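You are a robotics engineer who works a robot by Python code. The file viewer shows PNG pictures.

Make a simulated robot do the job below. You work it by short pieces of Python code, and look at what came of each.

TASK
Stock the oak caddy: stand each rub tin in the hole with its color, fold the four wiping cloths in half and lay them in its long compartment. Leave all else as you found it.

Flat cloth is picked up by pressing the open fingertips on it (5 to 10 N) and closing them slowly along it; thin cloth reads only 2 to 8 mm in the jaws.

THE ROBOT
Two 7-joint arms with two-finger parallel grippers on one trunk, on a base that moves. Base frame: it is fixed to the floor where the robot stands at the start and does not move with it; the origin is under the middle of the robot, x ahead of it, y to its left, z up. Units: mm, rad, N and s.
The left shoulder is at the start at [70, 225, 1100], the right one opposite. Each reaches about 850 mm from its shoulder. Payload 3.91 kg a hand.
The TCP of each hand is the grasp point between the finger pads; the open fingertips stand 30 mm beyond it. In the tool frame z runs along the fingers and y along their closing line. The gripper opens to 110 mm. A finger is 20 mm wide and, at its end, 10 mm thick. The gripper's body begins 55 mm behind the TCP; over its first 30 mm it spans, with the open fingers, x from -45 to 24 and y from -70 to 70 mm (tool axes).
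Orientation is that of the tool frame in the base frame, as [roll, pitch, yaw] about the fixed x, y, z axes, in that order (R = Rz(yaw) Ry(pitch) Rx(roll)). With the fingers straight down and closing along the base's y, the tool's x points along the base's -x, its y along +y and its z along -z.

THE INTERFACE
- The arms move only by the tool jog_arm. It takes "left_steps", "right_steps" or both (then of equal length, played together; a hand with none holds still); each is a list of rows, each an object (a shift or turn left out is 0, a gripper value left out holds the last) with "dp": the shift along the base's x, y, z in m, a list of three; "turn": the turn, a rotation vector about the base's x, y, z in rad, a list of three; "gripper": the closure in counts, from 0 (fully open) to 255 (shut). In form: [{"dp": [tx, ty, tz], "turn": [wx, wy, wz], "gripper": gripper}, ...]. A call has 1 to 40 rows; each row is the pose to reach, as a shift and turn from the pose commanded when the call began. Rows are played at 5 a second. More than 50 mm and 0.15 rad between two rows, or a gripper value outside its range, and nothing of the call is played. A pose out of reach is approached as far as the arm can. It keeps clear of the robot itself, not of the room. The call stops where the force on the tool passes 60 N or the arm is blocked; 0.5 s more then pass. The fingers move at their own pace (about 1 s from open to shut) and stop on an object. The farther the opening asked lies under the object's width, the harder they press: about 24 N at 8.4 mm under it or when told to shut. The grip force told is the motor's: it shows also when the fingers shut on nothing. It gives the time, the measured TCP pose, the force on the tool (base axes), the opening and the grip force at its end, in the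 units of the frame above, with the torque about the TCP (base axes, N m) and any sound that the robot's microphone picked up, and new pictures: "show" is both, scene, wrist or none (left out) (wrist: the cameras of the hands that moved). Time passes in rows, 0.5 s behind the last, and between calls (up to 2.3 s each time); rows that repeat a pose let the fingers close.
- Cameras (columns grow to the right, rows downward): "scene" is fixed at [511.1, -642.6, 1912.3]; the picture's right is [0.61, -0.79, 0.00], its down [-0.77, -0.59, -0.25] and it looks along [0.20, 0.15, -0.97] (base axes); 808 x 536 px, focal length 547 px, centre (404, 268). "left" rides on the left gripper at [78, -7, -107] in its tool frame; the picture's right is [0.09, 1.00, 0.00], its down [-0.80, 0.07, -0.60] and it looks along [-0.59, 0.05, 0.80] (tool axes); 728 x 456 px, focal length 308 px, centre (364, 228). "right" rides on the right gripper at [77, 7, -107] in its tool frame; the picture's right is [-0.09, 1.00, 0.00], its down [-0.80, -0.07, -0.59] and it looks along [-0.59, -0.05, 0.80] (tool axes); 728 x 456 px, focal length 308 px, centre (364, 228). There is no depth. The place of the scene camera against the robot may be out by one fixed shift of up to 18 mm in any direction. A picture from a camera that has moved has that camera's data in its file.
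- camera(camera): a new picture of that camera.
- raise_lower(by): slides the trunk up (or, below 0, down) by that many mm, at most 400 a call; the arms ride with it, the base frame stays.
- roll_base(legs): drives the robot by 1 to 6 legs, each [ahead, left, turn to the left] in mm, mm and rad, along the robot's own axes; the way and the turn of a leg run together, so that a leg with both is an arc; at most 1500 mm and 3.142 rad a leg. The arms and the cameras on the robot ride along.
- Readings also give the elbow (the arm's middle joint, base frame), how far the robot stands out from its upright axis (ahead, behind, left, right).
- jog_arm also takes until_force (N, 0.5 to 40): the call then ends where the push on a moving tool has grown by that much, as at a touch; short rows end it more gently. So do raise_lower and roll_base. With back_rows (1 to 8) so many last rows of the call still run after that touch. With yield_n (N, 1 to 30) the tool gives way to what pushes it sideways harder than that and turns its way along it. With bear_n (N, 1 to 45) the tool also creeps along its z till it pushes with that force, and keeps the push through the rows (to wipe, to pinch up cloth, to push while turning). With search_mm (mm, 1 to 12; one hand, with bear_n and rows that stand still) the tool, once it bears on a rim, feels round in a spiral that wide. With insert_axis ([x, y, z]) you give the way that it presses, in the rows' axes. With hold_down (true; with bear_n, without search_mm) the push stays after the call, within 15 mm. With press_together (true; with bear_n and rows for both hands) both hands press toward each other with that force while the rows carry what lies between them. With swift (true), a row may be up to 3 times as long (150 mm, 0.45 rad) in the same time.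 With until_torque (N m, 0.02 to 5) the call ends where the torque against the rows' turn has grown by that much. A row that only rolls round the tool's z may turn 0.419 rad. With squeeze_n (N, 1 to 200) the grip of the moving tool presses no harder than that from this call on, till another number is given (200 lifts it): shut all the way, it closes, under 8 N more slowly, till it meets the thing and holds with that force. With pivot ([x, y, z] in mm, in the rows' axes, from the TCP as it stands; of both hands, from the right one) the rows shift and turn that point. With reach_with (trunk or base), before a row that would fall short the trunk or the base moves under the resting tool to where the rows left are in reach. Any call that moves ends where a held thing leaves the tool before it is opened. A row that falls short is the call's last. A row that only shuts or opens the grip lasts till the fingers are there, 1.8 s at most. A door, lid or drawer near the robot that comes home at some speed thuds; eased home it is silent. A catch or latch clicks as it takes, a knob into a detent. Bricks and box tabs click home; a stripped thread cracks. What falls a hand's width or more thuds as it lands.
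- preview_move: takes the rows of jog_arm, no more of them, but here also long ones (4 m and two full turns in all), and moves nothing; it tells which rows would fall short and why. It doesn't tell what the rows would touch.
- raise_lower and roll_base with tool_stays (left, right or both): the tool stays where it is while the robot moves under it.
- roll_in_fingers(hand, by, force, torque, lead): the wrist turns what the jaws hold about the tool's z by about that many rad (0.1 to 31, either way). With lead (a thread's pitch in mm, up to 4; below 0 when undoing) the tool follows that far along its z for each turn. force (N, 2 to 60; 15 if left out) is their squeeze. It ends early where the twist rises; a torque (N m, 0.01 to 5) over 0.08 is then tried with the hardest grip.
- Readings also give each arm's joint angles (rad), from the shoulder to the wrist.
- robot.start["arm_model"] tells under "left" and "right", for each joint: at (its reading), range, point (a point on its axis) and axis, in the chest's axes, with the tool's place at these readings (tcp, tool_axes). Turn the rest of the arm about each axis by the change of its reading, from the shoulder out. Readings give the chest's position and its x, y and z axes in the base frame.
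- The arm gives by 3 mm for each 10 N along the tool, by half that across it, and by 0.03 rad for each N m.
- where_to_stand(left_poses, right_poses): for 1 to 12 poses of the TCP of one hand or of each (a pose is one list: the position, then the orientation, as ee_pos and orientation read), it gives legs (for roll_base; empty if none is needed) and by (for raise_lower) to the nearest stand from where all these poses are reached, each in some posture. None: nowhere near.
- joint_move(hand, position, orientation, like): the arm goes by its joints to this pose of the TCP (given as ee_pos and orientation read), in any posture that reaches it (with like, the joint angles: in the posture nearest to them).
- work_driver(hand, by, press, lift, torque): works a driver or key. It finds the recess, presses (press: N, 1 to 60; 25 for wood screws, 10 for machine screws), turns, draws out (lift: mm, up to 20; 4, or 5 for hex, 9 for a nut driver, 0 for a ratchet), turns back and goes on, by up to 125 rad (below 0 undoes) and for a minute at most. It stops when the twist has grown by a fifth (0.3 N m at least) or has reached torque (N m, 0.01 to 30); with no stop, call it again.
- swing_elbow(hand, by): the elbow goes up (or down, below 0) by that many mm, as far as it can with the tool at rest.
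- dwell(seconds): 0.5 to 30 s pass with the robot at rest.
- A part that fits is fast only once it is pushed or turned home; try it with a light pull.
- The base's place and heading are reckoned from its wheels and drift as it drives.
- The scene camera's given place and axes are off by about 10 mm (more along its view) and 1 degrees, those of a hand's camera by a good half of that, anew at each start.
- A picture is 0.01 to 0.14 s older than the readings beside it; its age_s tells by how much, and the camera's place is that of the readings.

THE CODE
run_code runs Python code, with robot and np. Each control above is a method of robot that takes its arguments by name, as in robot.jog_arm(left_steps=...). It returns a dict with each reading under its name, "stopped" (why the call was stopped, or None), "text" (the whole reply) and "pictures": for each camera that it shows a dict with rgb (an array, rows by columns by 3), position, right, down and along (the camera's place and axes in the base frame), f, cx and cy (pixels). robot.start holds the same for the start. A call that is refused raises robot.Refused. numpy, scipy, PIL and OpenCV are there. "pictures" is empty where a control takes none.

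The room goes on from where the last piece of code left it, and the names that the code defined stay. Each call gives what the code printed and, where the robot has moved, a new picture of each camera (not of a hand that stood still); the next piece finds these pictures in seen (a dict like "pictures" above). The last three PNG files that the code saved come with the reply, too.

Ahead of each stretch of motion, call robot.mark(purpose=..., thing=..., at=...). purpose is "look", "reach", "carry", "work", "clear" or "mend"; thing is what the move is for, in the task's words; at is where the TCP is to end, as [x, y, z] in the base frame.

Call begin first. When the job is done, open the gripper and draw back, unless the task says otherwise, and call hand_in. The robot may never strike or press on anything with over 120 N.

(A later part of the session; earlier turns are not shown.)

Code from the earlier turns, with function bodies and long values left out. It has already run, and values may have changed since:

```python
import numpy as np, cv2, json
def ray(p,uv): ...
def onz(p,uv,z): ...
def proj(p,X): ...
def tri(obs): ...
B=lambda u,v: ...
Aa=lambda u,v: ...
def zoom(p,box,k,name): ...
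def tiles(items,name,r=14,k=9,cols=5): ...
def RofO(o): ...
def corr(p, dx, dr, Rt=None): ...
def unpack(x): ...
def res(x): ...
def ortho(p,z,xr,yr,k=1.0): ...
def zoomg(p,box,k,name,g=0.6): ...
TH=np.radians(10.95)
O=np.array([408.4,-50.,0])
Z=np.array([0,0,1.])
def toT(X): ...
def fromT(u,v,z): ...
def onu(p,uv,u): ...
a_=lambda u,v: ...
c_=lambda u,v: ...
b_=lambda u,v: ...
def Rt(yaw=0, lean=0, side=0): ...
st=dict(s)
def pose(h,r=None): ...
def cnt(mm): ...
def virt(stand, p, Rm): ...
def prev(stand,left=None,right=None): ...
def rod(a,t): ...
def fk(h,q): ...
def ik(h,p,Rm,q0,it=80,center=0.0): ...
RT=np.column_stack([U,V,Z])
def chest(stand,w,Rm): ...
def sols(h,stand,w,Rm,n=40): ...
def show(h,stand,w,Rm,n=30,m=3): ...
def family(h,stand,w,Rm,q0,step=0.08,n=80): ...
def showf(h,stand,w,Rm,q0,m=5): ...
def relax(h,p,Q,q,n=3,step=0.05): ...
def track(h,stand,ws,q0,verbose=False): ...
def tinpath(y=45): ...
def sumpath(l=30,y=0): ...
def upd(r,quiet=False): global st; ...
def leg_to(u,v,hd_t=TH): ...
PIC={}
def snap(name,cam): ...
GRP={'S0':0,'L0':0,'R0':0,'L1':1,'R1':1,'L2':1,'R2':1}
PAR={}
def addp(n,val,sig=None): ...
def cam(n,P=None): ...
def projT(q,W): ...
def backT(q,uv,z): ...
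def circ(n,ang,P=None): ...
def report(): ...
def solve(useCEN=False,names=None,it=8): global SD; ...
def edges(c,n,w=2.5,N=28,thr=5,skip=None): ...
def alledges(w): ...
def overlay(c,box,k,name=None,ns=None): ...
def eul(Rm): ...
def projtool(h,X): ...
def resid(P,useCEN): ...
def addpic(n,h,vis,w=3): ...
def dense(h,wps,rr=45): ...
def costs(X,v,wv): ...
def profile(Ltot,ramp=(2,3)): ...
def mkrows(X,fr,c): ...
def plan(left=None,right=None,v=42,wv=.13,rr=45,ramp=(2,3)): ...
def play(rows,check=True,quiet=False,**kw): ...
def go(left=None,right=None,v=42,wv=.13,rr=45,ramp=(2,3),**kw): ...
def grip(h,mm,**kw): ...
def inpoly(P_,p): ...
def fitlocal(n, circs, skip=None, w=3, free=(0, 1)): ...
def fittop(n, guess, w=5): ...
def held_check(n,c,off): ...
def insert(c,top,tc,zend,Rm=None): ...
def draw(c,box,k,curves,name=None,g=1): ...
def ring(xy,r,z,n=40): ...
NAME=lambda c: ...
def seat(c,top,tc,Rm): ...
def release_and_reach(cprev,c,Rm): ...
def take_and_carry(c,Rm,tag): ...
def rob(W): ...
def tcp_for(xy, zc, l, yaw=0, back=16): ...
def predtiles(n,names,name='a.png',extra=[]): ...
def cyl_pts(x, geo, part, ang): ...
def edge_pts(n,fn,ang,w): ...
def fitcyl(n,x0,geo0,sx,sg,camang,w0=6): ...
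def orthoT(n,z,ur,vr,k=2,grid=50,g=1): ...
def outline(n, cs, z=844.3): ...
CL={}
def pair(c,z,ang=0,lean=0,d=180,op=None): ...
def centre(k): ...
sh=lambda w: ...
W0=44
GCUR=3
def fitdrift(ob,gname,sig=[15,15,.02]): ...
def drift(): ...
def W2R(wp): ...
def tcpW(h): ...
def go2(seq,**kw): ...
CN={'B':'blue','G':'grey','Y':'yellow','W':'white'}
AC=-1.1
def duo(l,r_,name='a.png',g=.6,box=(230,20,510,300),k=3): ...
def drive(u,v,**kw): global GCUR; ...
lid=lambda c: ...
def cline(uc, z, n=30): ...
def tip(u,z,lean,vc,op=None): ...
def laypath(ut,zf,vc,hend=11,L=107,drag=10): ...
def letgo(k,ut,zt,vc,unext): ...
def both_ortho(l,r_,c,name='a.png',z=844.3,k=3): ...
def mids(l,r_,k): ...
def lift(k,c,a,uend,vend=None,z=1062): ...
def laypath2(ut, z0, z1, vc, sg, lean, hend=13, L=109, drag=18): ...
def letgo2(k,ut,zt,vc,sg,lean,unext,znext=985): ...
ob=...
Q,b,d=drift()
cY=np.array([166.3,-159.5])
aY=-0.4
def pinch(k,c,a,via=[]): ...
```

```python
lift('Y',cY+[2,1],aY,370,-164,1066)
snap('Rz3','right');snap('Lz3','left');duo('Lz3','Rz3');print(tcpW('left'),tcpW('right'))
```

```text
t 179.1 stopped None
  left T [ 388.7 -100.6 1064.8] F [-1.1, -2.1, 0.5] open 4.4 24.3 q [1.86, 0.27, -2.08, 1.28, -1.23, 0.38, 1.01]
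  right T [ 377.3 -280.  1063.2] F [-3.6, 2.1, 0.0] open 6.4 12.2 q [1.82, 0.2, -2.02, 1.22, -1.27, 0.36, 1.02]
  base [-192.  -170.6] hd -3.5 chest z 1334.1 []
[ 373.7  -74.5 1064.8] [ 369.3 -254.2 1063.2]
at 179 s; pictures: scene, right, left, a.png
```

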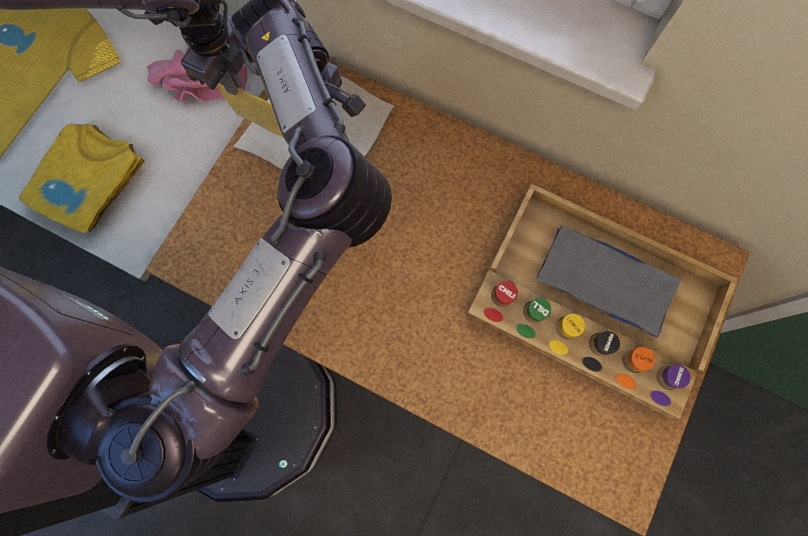

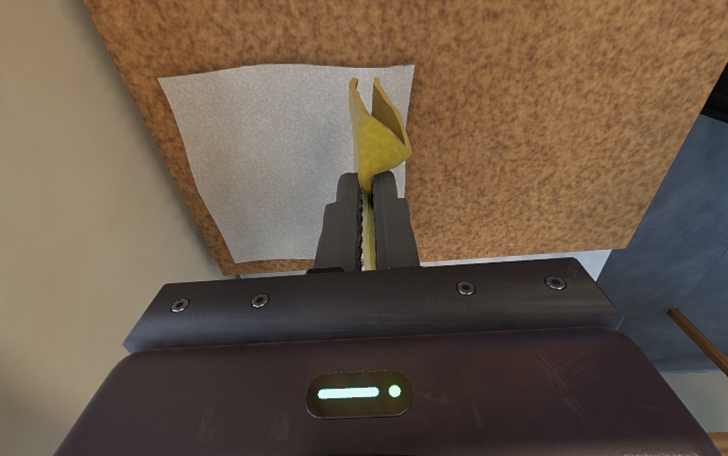

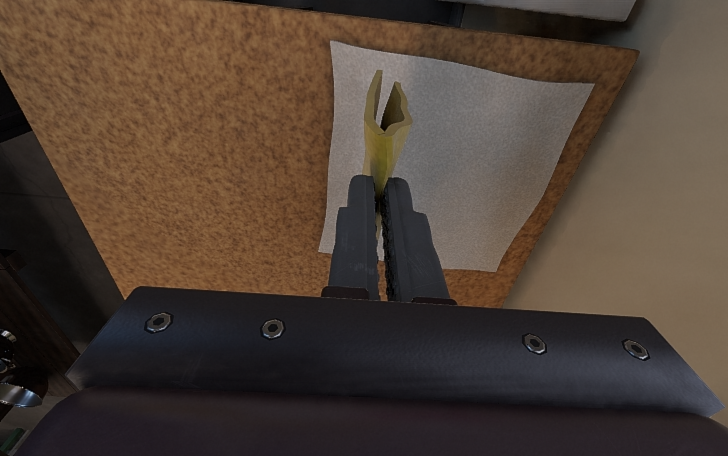

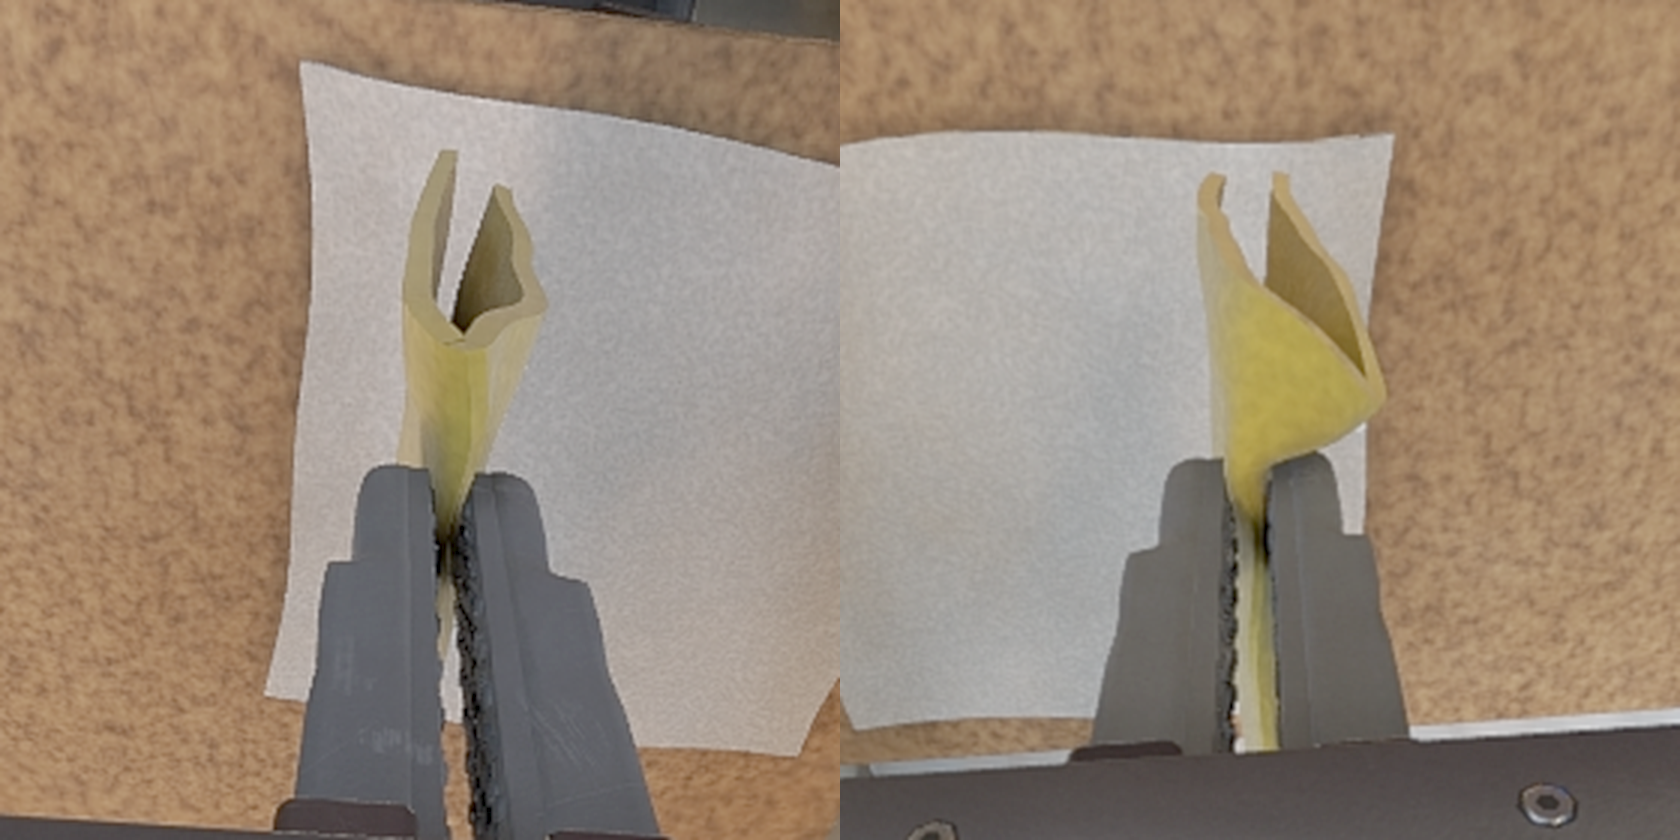

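```python
def drive(u,v,**kw):
    global GCUR
    Q,b,d=drift();G=PAR['g%d'%GCUR].copy();hd=st['robot x, y, heading'][2]+G[2]
    D=(fromT(u,v,0)-b-d)[:2];ph=TH+np.radians(AC)-hd;a=hd+ph/2
    if abs(ph)<.008: ph=0;a=hd
    l=np.array([[np.cos(a),np.sin(a)],[-np.sin(a),np.cos(a)]])@D
    r=upd(robot.roll_base(legs=[[float(l[0]),float(l[1]),float(ph)]],**kw))
    x,y,_=st['robot x, y, heading'];b2=np.array([x,y,0]);t=b+d+Q@(b2-b)-b2
    GCUR+=1;PAR['g%d'%GCUR]=np.array([t[0],t[1],G[2]]);return r
robot.mark(purpose='carry',thing='yellow wiping cloth',at=fromT(350,-938,915).tolist())
r=drive(-172,-850)
snap('Rz4','right');snap('Lz4','left');snap('S11','scene');print(tcpW('left'),tcpW('right'))
```

```text
t 183.3 stopped None
  left T [ 399.4 -783.4 1064.6] F [0.5, -3.5, 0.9] open 4.4 24.0 q [1.85, 0.27, -2.08, 1.28, -1.23, 0.38, 1.01]
  right T [ 385.7 -962.9 1062.8] F [-1.5, 2.1, -0.6] open 6.4 12.0 q [1.82, 0.21, -2.02, 1.23, -1.27, 0.36, 1.02]
  base [-181.6 -851.6] hd -3.8 chest z 1334.1 []
[ 410.9 -756.4 1064.6] [ 404.3 -936.3 1062.8]
at 183 s; pictures: scene, right, left
```

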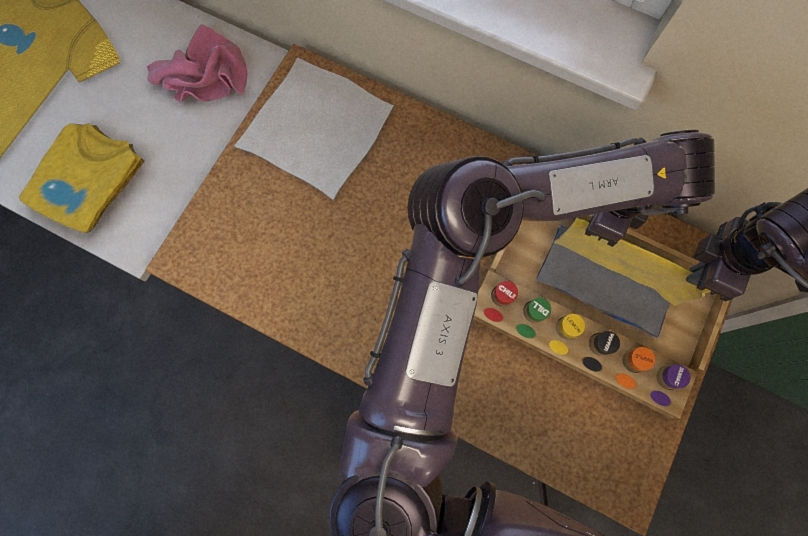

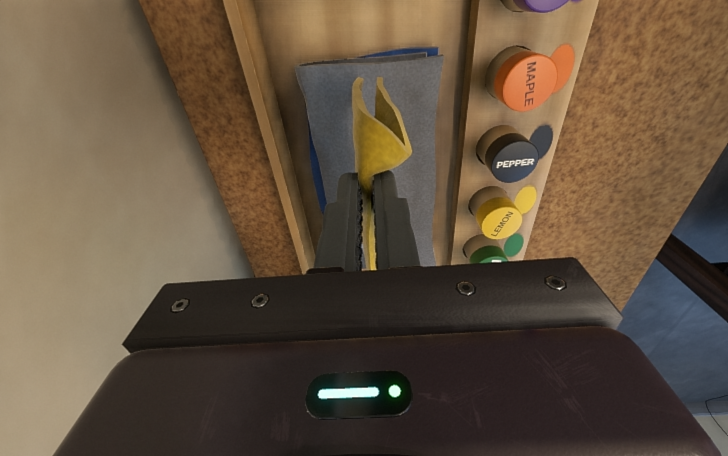

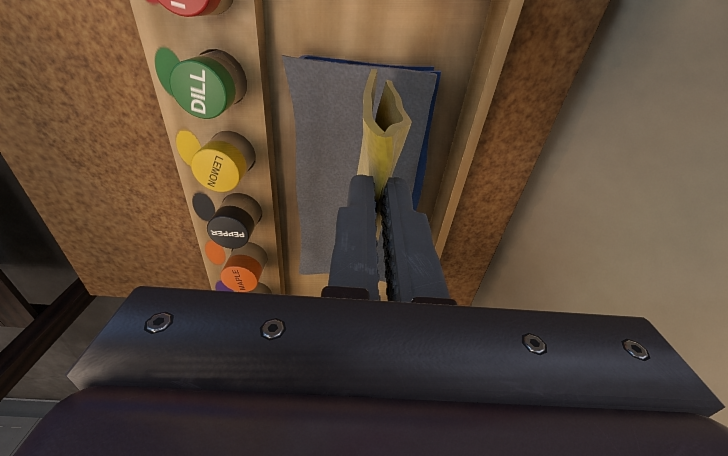

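```python
def lidfit(r_,l,o): 
    g='g%d'%GCUR;G0=PAR[g].copy()
    ob=[(r_,lid(c),uv) for c,uv in zip(('orange','black','yellow'),o[:3])]+[(l,lid(c),uv) for c,uv in zip(('green','yellow','black'),o[3:])]
    fitdrift(ob,g,[100,100,.2]);print(tcpW('left'),tcpW('right'))
GRP.update({n:GCUR for n in('Rz4','Lz4')});GRP.update({n:6 for n in('Ry6','Ly6','Ry5','Ly5')})
lidfit('Rz4','Lz4',[(530,82),(515,162),(501,222),(198,89),(216,170),(229,228)])
print(GCUR)
for o_ in([('Ly6',(492,98)),('Lz4',(438,73)),('S11',(562,226))],[('Ry6',(252,95)),('Rz4',(296,67))]):
    X_,e=tri([(cam(n),uv) for n,uv in o_[:2]]);print(toT(X_),np.round(e,1))
seq=laypath2(353,882,879,-848,-1,10)
r=go2(seq,v=14,rr=15)
snap('Rz5','right');snap('Lz5','left');print(tcpW('left'),tcpW('right'))
duo('Lz5','Rz5',box=(130,20,610,290),k=2)
```

```text
drift [13.9381, 7.0085, 0.0419] res [0.5, 1.3, -1.2, 0.8, 0.3, 0.6, 0.1, -0.1, -0.5, 0.6, -0.6, 3.5]
[ 411.  -754.9 1064.6] [ 404.9 -934.8 1062.8]
8
[ 464.5 -727.5  868.4] [0.5 0.5]
[ 461.9 -975.4  872.9] [0.4 0.4]
t 188.2 stopped None
  left T [ 337.1 -785.7  921.6] F [2.0, -2.2, 0.8] open 4.4 23.9 q [1.62, 0.36, -2.15, 1.57, -0.94, -0.11, 1.2]
  right T [ 326.4 -964.9  921.7] F [0.5, 2.4, -0.2] open 4.8 24.0 q [1.59, 0.33, -2.11, 1.53, -0.97, -0.12, 1.2]
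  base [-181.6 -851.8] hd -3.8 chest z 1333.4 []
[ 348.9 -759.8  921.6] [ 345.7 -939.2  921.7]
at 188 s; pictures: scene, right, left, a.png
```

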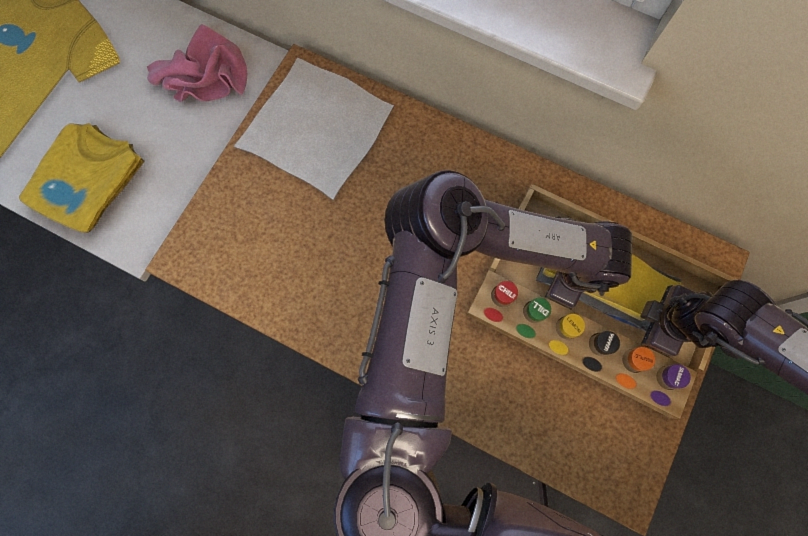

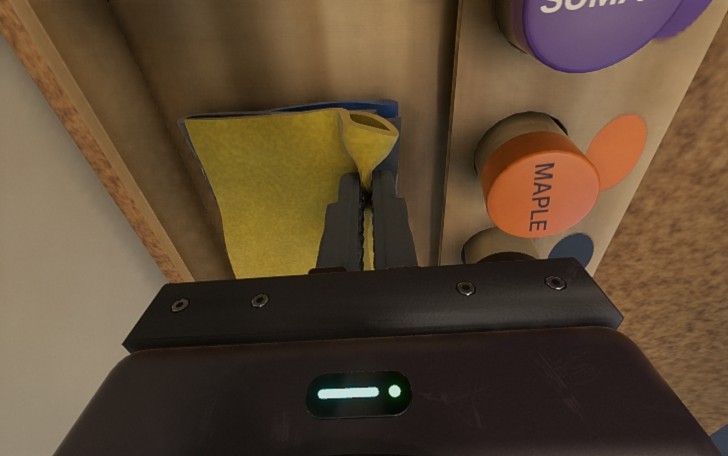

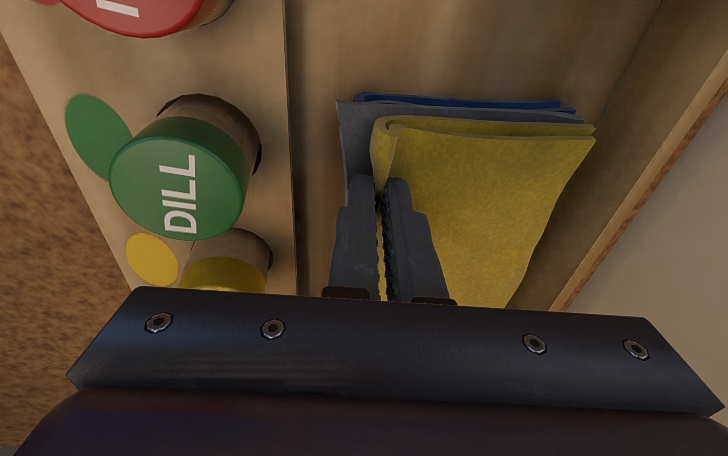

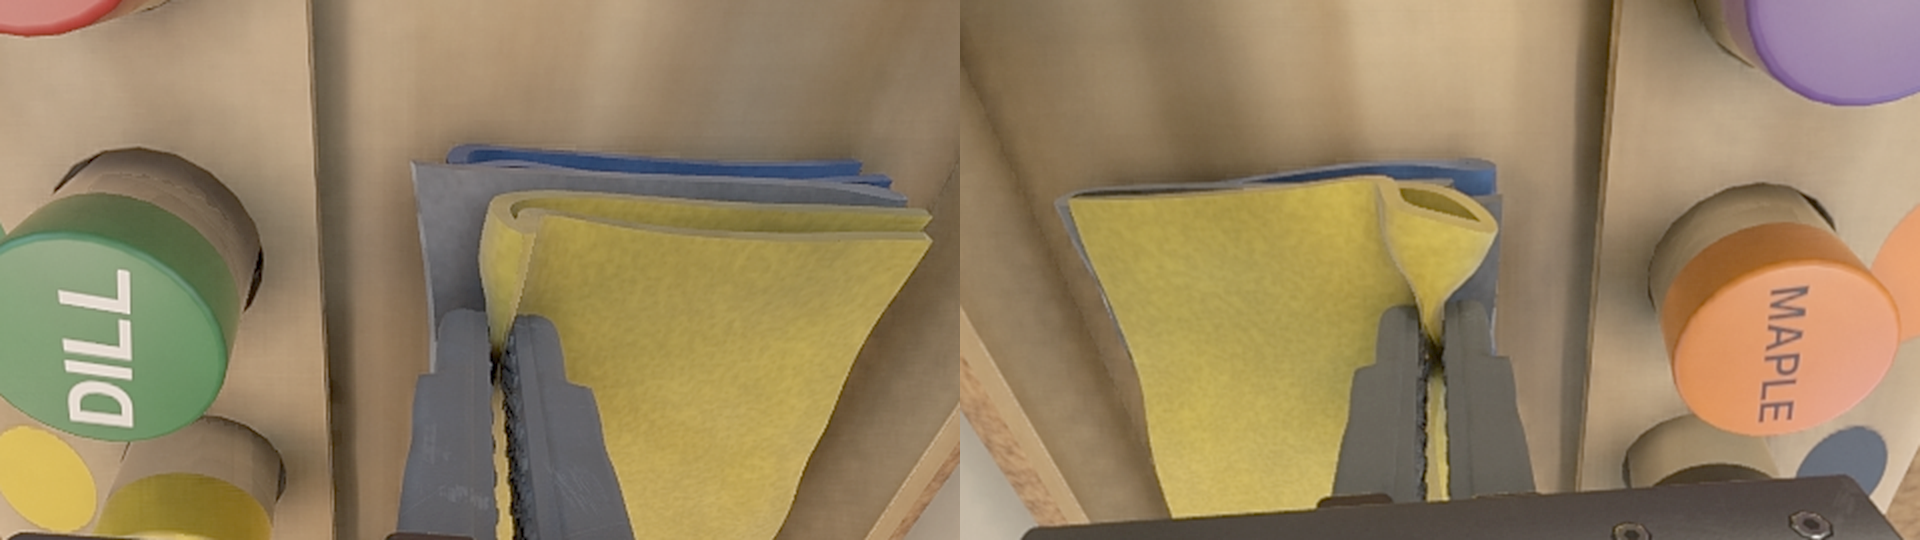

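```python
r=letgo2('Y',353,892,-849,-1,10,435,990)
snap('Rz6','right');snap('Lz6','left');snap('S12','scene')
duo('Lz6','Rz6',box=(130,20,610,290),k=2)
```

```text
t 192.8 stopped None
  left T [ 424.7 -787.4  989.2] F [-0.2, -1.9, 2.1] open 44.4 0.2 q [1.69, 0.17, -2.14, 1.05, -1.13, 0.36, 0.94]
  right T [ 414.1 -967.9  990.1] F [-1.9, 1.2, -0.1] open 44.8 0.2 q [1.66, 0.1, -2.1, 0.98, -1.17, 0.34, 0.93]
  base [-181.6 -851.8] hd -3.8 chest z 1334.2 []
at 193 s; pictures: scene, right, left, a.png
```

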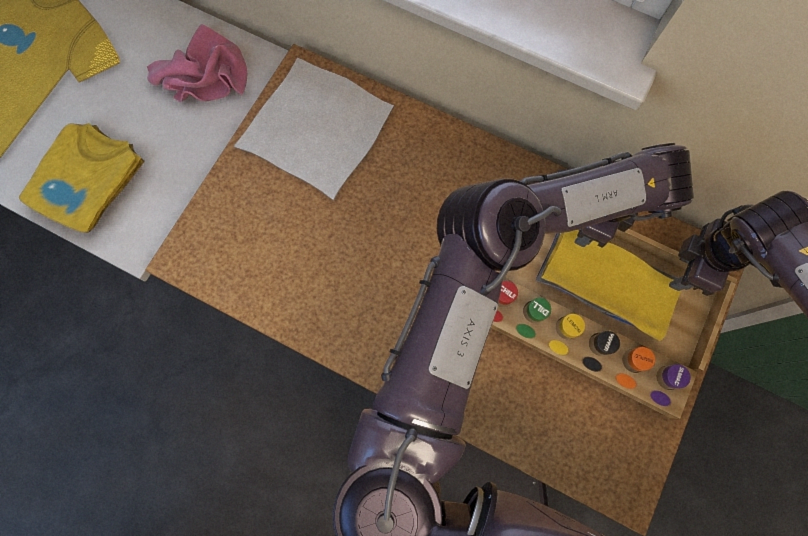

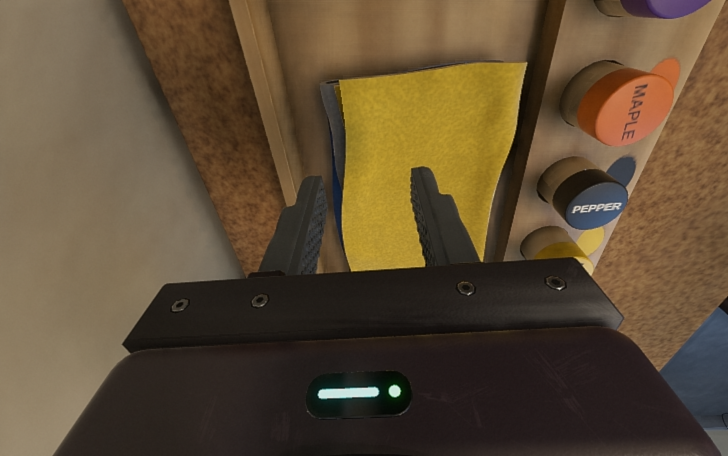

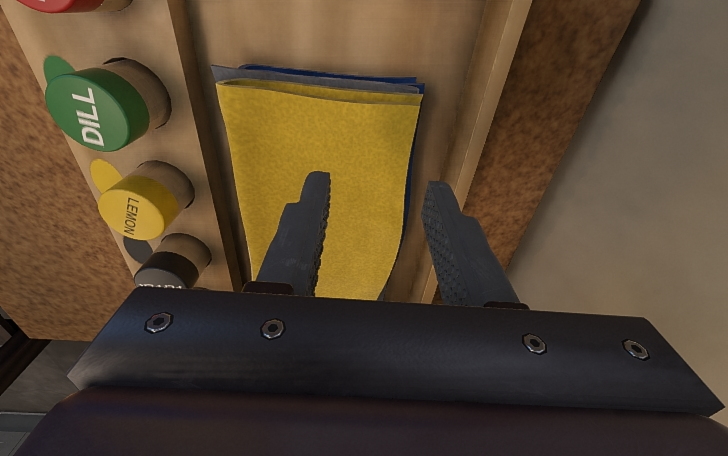

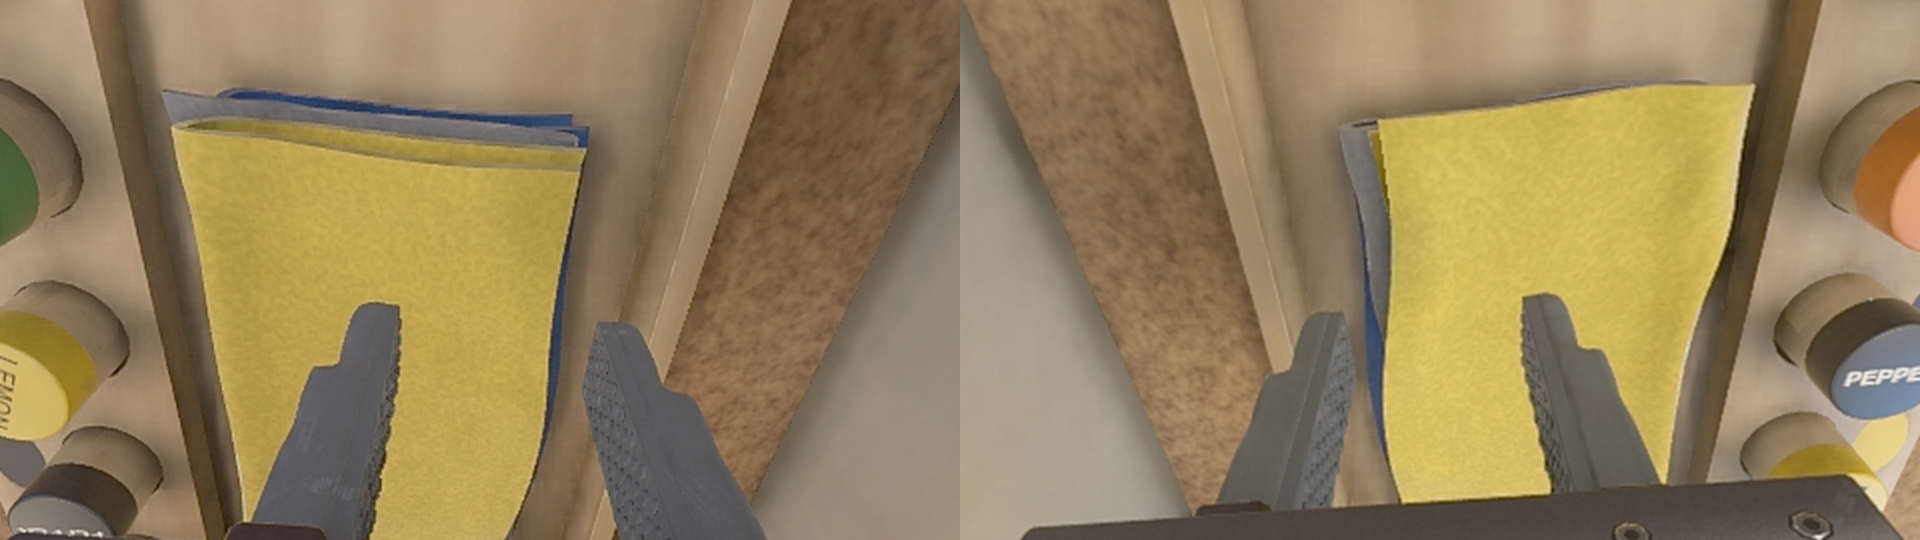

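```python
GRP.update({n:GCUR for n in('Rz5','Lz5','Rz6','Lz6')})
for o_ in([('Lz5',(596,139.5)),('Lz6',(420,105.5))],[('Lz6',(216,83)),('S12',(542,277))],[('Rz6',(527,62)),('S12',(665,341))],[('Rz6',(339,80)),('S12',(681,289))]):
    X_,e=tri([(cam(n),uv) for n,uv in o_]);print(toT(X_),np.round(e,1))
cW,aW=centre('W');print(cW,aW)
robot.mark(purpose='reach',thing='white wiping cloth',at=fromT(*pair(cW,874,aW)[1][0]).tolist())
r=drive(-156,cW[1])
snap('Rw1','right');snap('Lw1','left');print(tcpW('left'),tcpW('right'))
```

```text
[ 462.3 -733.5  889.7] [0.1 0.1]
[ 339.4 -729.1  890.3] [0.2 0.2]
[ 328.3 -979.7  890.5] [2.7 2.7]
[ 444.6 -980.1  875.8] [4. 4.]
[ 454.2 -162.5] -3.337855254384141
t 196.7 stopped None
  left T [ 467.4 -107.9  989.3] F [-0.4, 0.4, -2.1] open 44.4 0.0 q [1.69, 0.17, -2.14, 1.05, -1.13, 0.36, 0.94]
  right T [ 453.8 -288.2  990.1] F [-2.1, 1.1, 0.5] open 44.8 0.2 q [1.66, 0.11, -2.1, 0.99, -1.17, 0.34, 0.93]
  base [-135.6 -163.8] hd -4.7 chest z 1334.2 []
[450.7 -77.2 989.3] [ 444.7 -257.8  990.1]
at 197 s; pictures: scene, right, left
```

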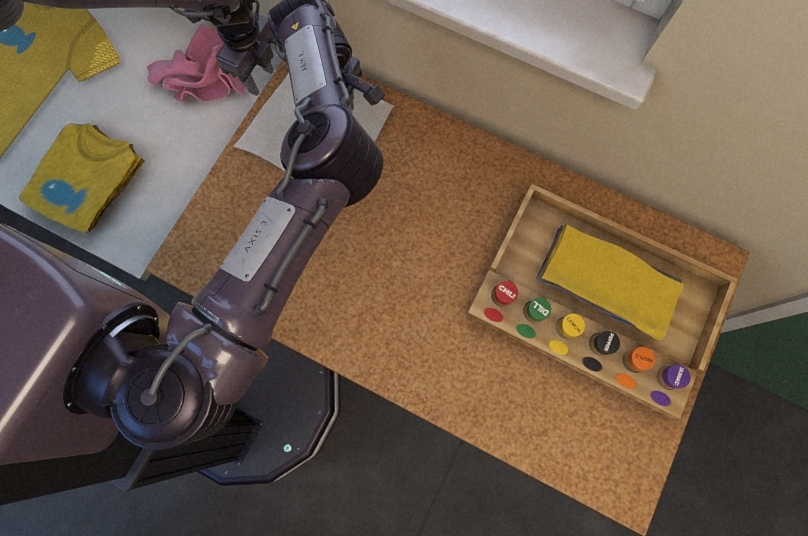

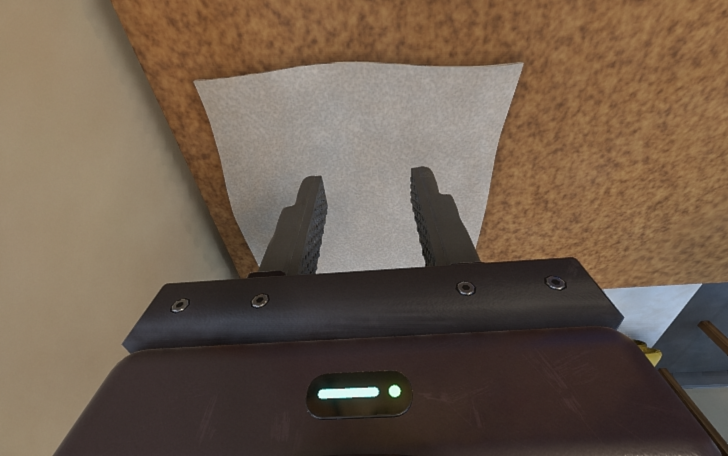

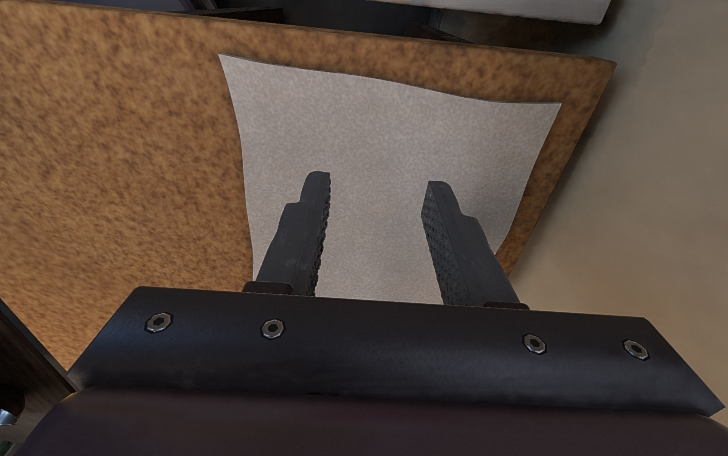

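```python
ob=[('Rw1',np.r_[CL['W']['cs'][2],844.3],(193,80)),('Rw1',PAR['Wnr'],(523.5,62)),('Lw1',PAR['Wnl'],(217.5,54.5)),('Lw1',PAR['Wfl'],(562,103))]
fitdrift(ob,'g%d'%GCUR,[100,100,.2]);print(tcpW('left'),tcpW('right'))
both_ortho('Lw1','Rw1',cW);mids('Lw1','Rw1','W')
Q,b,d=drift();print('base',toT(b+d),np.degrees(st['robot x, y, heading'][2]+PAR['g%d'%GCUR][2]-TH))
```

```text
drift [-21.4977, -0.9912, 0.0613] res [0.1, 2.1, 1.0, -0.5, 1.7, -0.1, -1.0, 0.7]
[441.6 -68.  989.3] [ 439.  -248.7  990.1]
[[ 456.8  457.7  458.2  458.3  451.5  449.3  446.6  444.7]
 [ -48.7  -67.6  -86.6 -105.6 -219.5 -238.5 -257.5 -276.4]]
base [-156.9 -160.7    0. ] -1.1902853043119226
at 197 s; pictures: a.png
```

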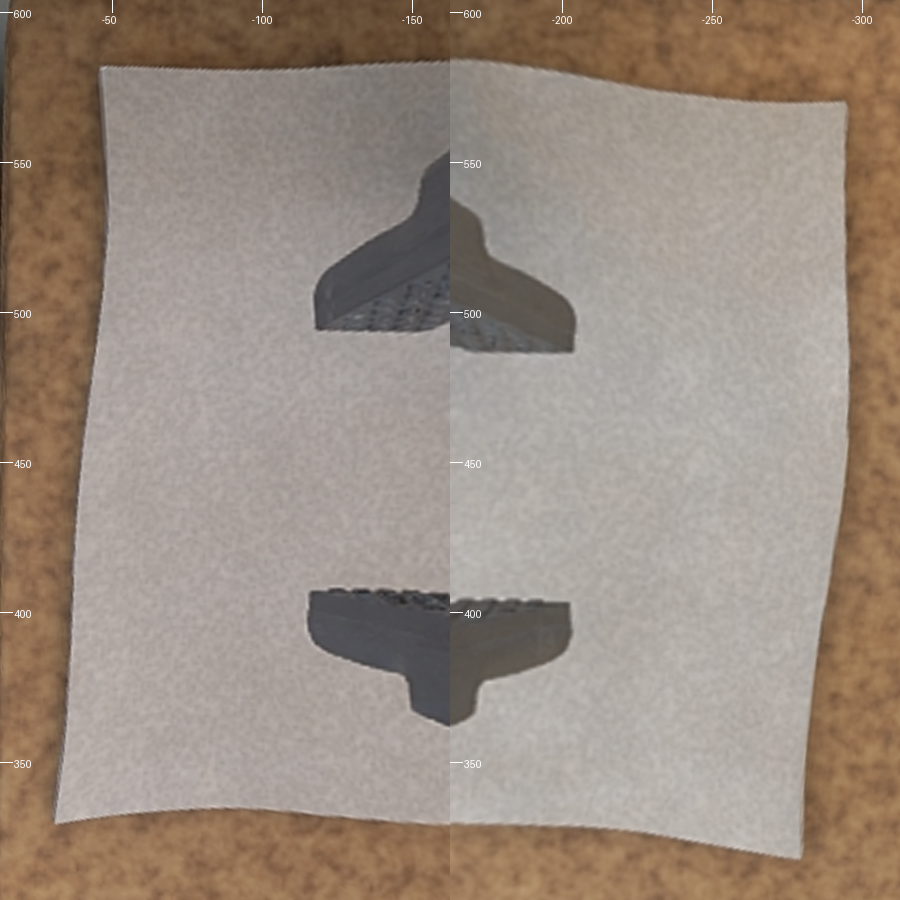

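```python
cW=np.array([446.8,-163.5]);aW=-3.2
r=pinch('W',cW,aW)
snap('Rw2','right');snap('Lw2','left')
```

```text
t 199.7 stopped None
  left T [ 477.1 -115.5  877.1] F [0.5, 0.5, -0.1] open 44.4 0.0 q [1.41, -0.02, -2.25, 0.65, -0.99, 0.4, 0.81]
  right T [ 456.5 -294.7  877.1] F [-1.0, 0.4, 0.3] open 43.6 0.0 q [1.4, -0.02, -2.18, 0.66, -1.03, 0.34, 0.87]
  base [-135.7 -164.3] hd -4.7 chest z 1334.2 []
[451.7 -75.  877.1] [ 442.1 -255.   877.1]
t 202.8 stopped stopped in row 7 (left hand): the held thing left the tool; the commanded pose is now the measured one
  left T [ 479.3 -116.4  874.5] F [-0.5, -0.1, 1.5] open 22.8 0.1 q [1.4, -0.04, -2.26, 0.62, -0.99, 0.41, 0.81]
  right T [ 456.6 -294.3  874.6] F [-2.6, -0.1, 2.1] open 20.0 0.4 q [1.39, -0.04, -2.19, 0.63, -1.03, 0.35, 0.87]
  base [-135.7 -164.3] hd -4.7 chest z 1334.1 []
at 203 s; pictures: scene, right, left
```

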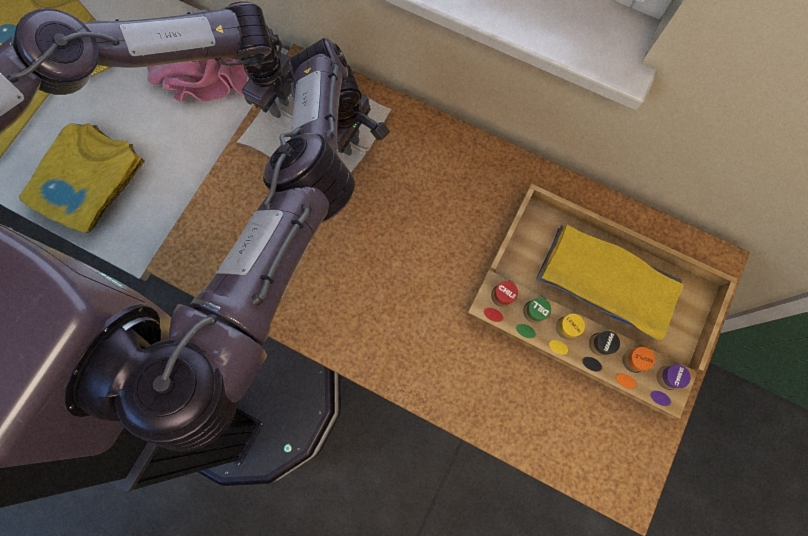

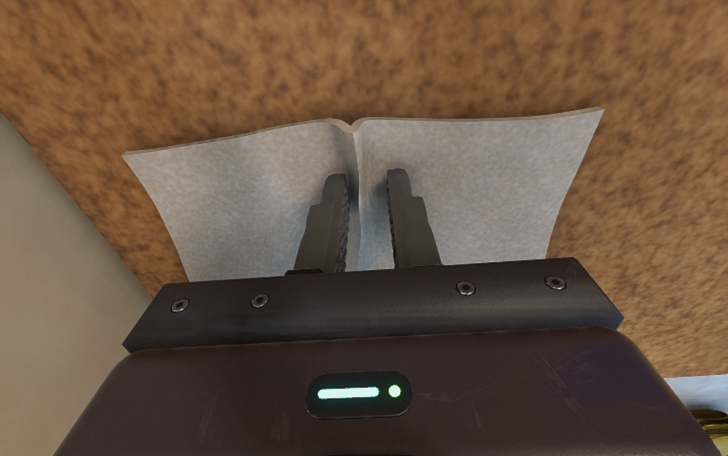

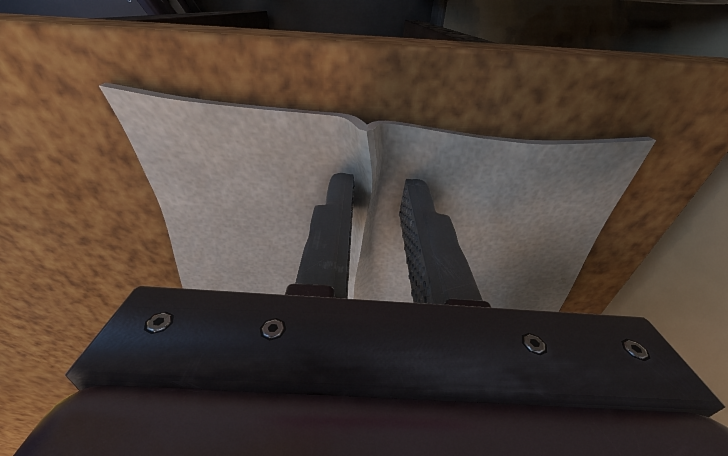

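```python
def rws(o0): return [{'gripper':cnt(o0)}]*3+[{'gripper':cnt(o)} for o in(14,7,0)]
r=play({'left_steps':rws(22.8),'right_steps':rws(20)},check=False,bear_n=7)
snap('Rw3','right');snap('Lw3','left')
```

```text
t 209.3 stopped None
  left T [ 478.6 -117.   874. ] F [-1.6, -1.3, 6.8] open 8.0 6.6 q [1.39, -0.04, -2.26, 0.6, -0.99, 0.42, 0.8]
  right T [ 457.6 -293.8  873.7] F [-0.5, -0.8, 7.2] open 7.2 5.8 q [1.38, -0.05, -2.19, 0.61, -1.03, 0.35, 0.86]
  base [-135.7 -164.3] hd -4.7 chest z 1334.3 []
at 209 s; pictures: scene, right, left
```

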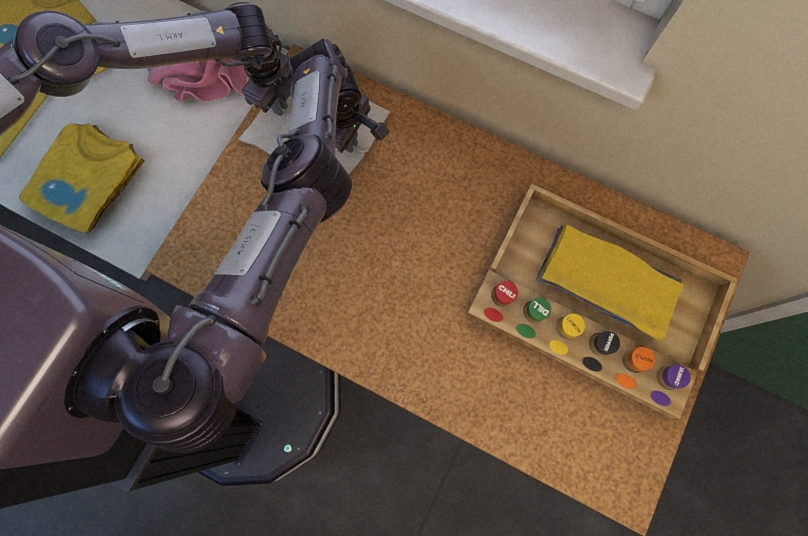

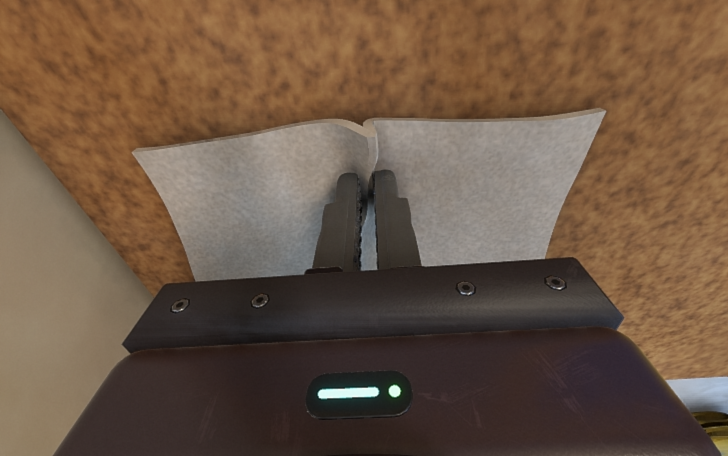

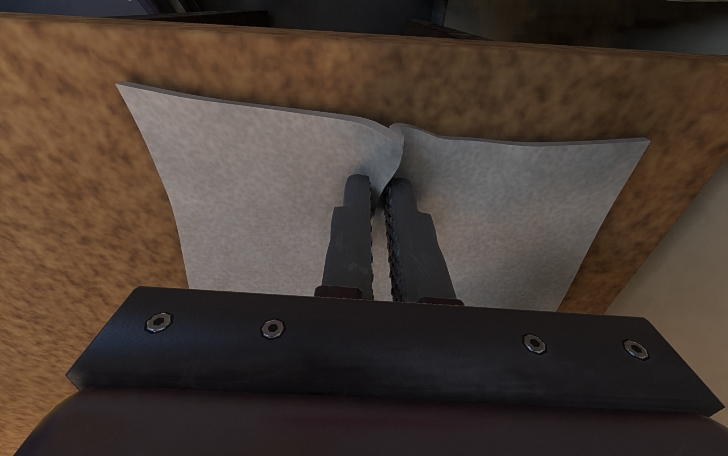

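```python
def halves(n,near,far):
    P=dict(PAR);q=cam(n);p=PIC[n];P_=[O+RT@backT(q,uv,844.3) for uv in(near,far)]
    q0=cam(n);g='g%s'%GRP.get(n,GCUR);G=PAR[g];Q=rod(Z,G[2]);b=np.array([p['base'][0],p['base'][1],0]);t=Q@(p['tcp']-b)+b+[G[0],G[1],0];y=Q@p['Rt'][:,1]
    d=[abs((X_-t)@y) for X_ in P_];print(n,'near %.1f far %.1f sum %.1f diff %.1f'%(d[0],d[1],sum(d),d[0]-d[1]))
halves('Lw3',(115,82),(650,138));halves('Rw3',(606,108),(132,151))
halves('Lb2',(97,91),(641,148));halves('Rb2',(613,105),(135,142))
halves('Ly2',(97,99),(633,150));halves('Ry2',(617,103),(136,142))
halves('Lz2',(86,90),(632,141));halves('Rz2',(620,98),(152,141))
```

```text
Lw3 near 107.1 far 112.2 sum 219.3 diff -5.1
Rw3 near 110.4 far 113.2 sum 223.6 diff -2.9
Lb2 near 115.5 far 110.0 sum 225.5 diff 5.5
Rb2 near 113.4 far 108.7 sum 222.0 diff 4.7
Ly2 near 116.2 far 107.6 sum 223.7 diff 8.6
Ry2 near 114.8 far 108.4 sum 223.2 diff 6.3
Lz2 near 119.5 far 104.6 sum 224.0 diff 14.9
Rz2 near 115.3 far 100.8 sum 216.1 diff 14.5
at 209 s; pictures: none, as the robot has not moved
```

```python
lift('W',cW+[1,-1.5],aW,392,-162,1072)
snap('Rw4','right');snap('Lw4','left');duo('Lw4','Rw4')
robot.mark(purpose='carry',thing='white wiping cloth',at=fromT(455,-938,930).tolist())
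r=drive(-153,-850)
snap('Rw5','right');snap('Lw5','left');snap('S13','scene');print(tcpW('left'),tcpW('right'))
```

```text
t 213.1 stopped None
  left T [ 420.  -109.  1068.7] F [1.4, -2.3, 0.8] open 6.4 3.0 q [1.86, 0.32, -2.02, 1.39, -1.26, 0.32, 1.06]
  right T [ 404.4 -289.4 1069.6] F [-0.3, 1.0, -1.3] open 6.0 3.4 q [1.84, 0.28, -2.0, 1.37, -1.27, 0.33, 1.08]
  base [-135.7 -164.3] hd -4.7 chest z 1334.7 []
t 217.7 stopped None
  left T [ 376.1 -805.9 1069. ] F [0.3, -1.7, 1.5] open 6.4 3.0 q [1.85, 0.32, -2.02, 1.39, -1.26, 0.32, 1.07]
  right T [ 357.2 -985.5 1068.8] F [-1.6, 0.8, 0.0] open 6.0 3.5 q [1.84, 0.28, -2.0, 1.37, -1.27, 0.32, 1.08]
  base [-185.2 -848.1] hd -5.7 chest z 1334.7 []
[ 393.1 -770.2 1069. ] [ 385.3 -950.6 1068.8]
at 218 s; pictures: scene, right, left, a.png
```

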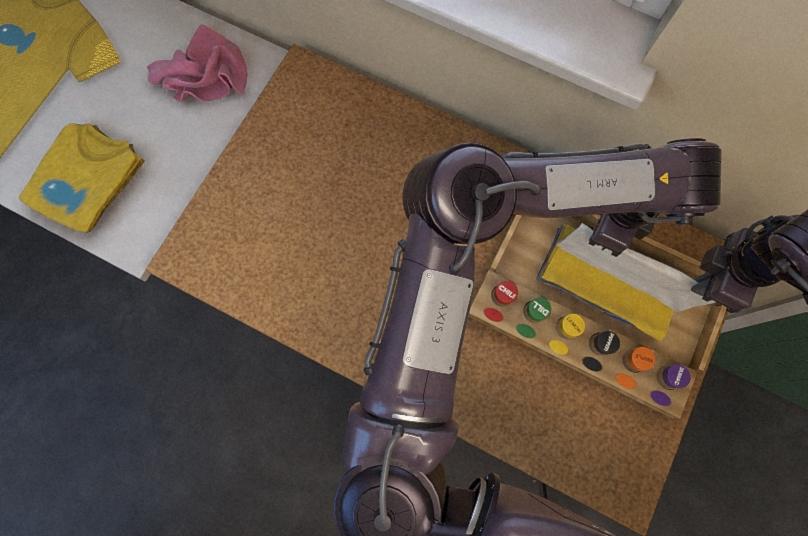

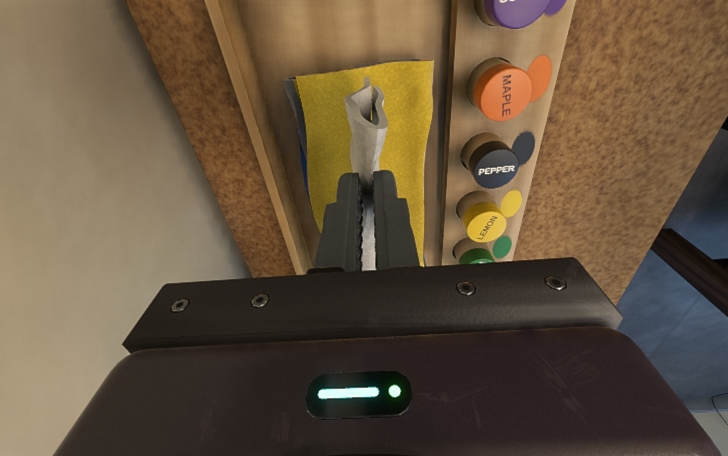

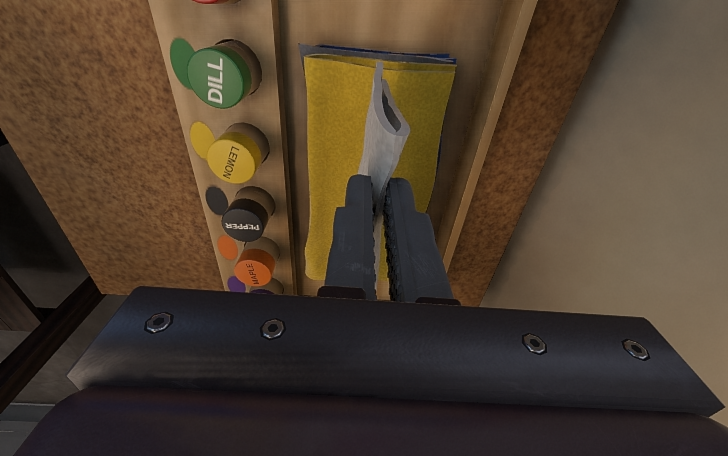

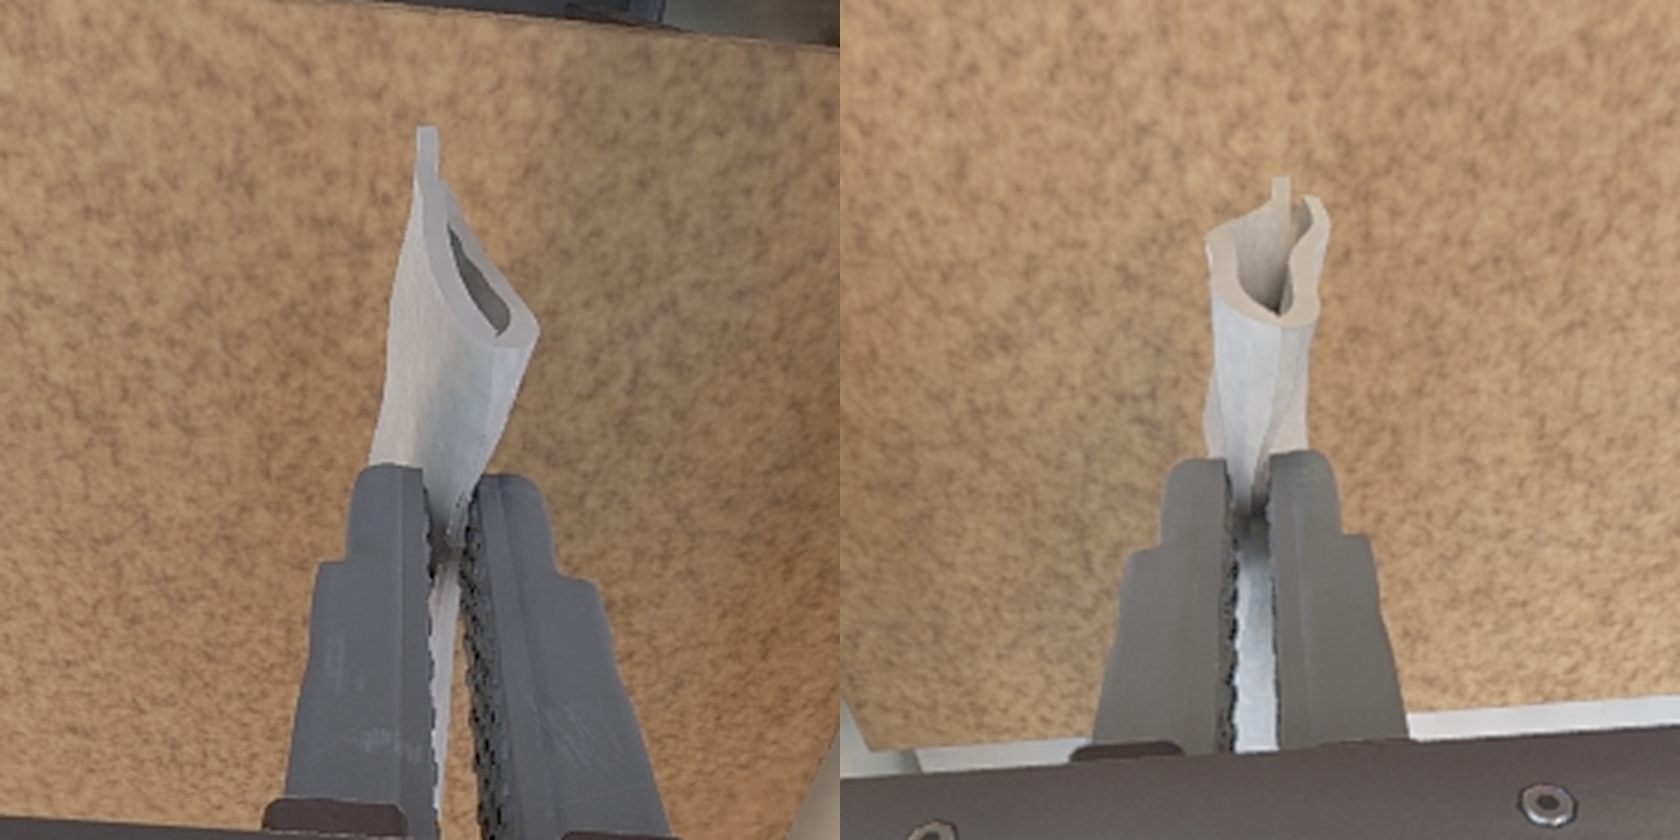

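```python
lidfit('Rw5','Lw5',[(506,96),(496,170),(487,227),(215,80),(232,161),(245,221)])
seq=laypath2(455,891,885,-851,+1,-5,hend=14)
r=go2(seq,v=14,rr=15)
snap('Rw6','right');snap('Lw6','left');print(tcpW('left'),tcpW('right'))
duo('Lw6','Rw6',box=(90,20,650,290),k=2)
```

```text
drift [22.894, 10.9243, 0.0596] res [-0.1, -0.7, -1.3, 0.0, -0.9, -0.3, 0.1, -2.5, -0.6, 0.5, -1.6, 3.1]
[ 397.1 -766.2 1069. ] [ 389.  -946.6 1068.8]
t 222.9 stopped None
  left T [ 438.6 -803.4  928.4] F [-0.9, 0.1, 0.5] open 6.4 3.0 q [1.5, -0.04, -2.27, 0.61, -1.12, 0.56, 0.8]
  right T [ 426.9 -982.6  928.2] F [-2.4, -1.0, 1.3] open 6.0 3.2 q [1.44, -0.2, -2.43, 0.39, -1.1, 0.73, 0.79]
  base [-185.1 -848.2] hd -5.7 chest z 1335.0 []
[ 459.3 -760.   928.4] [ 458.4 -939.5  928.2]
at 223 s; pictures: scene, right, left
```

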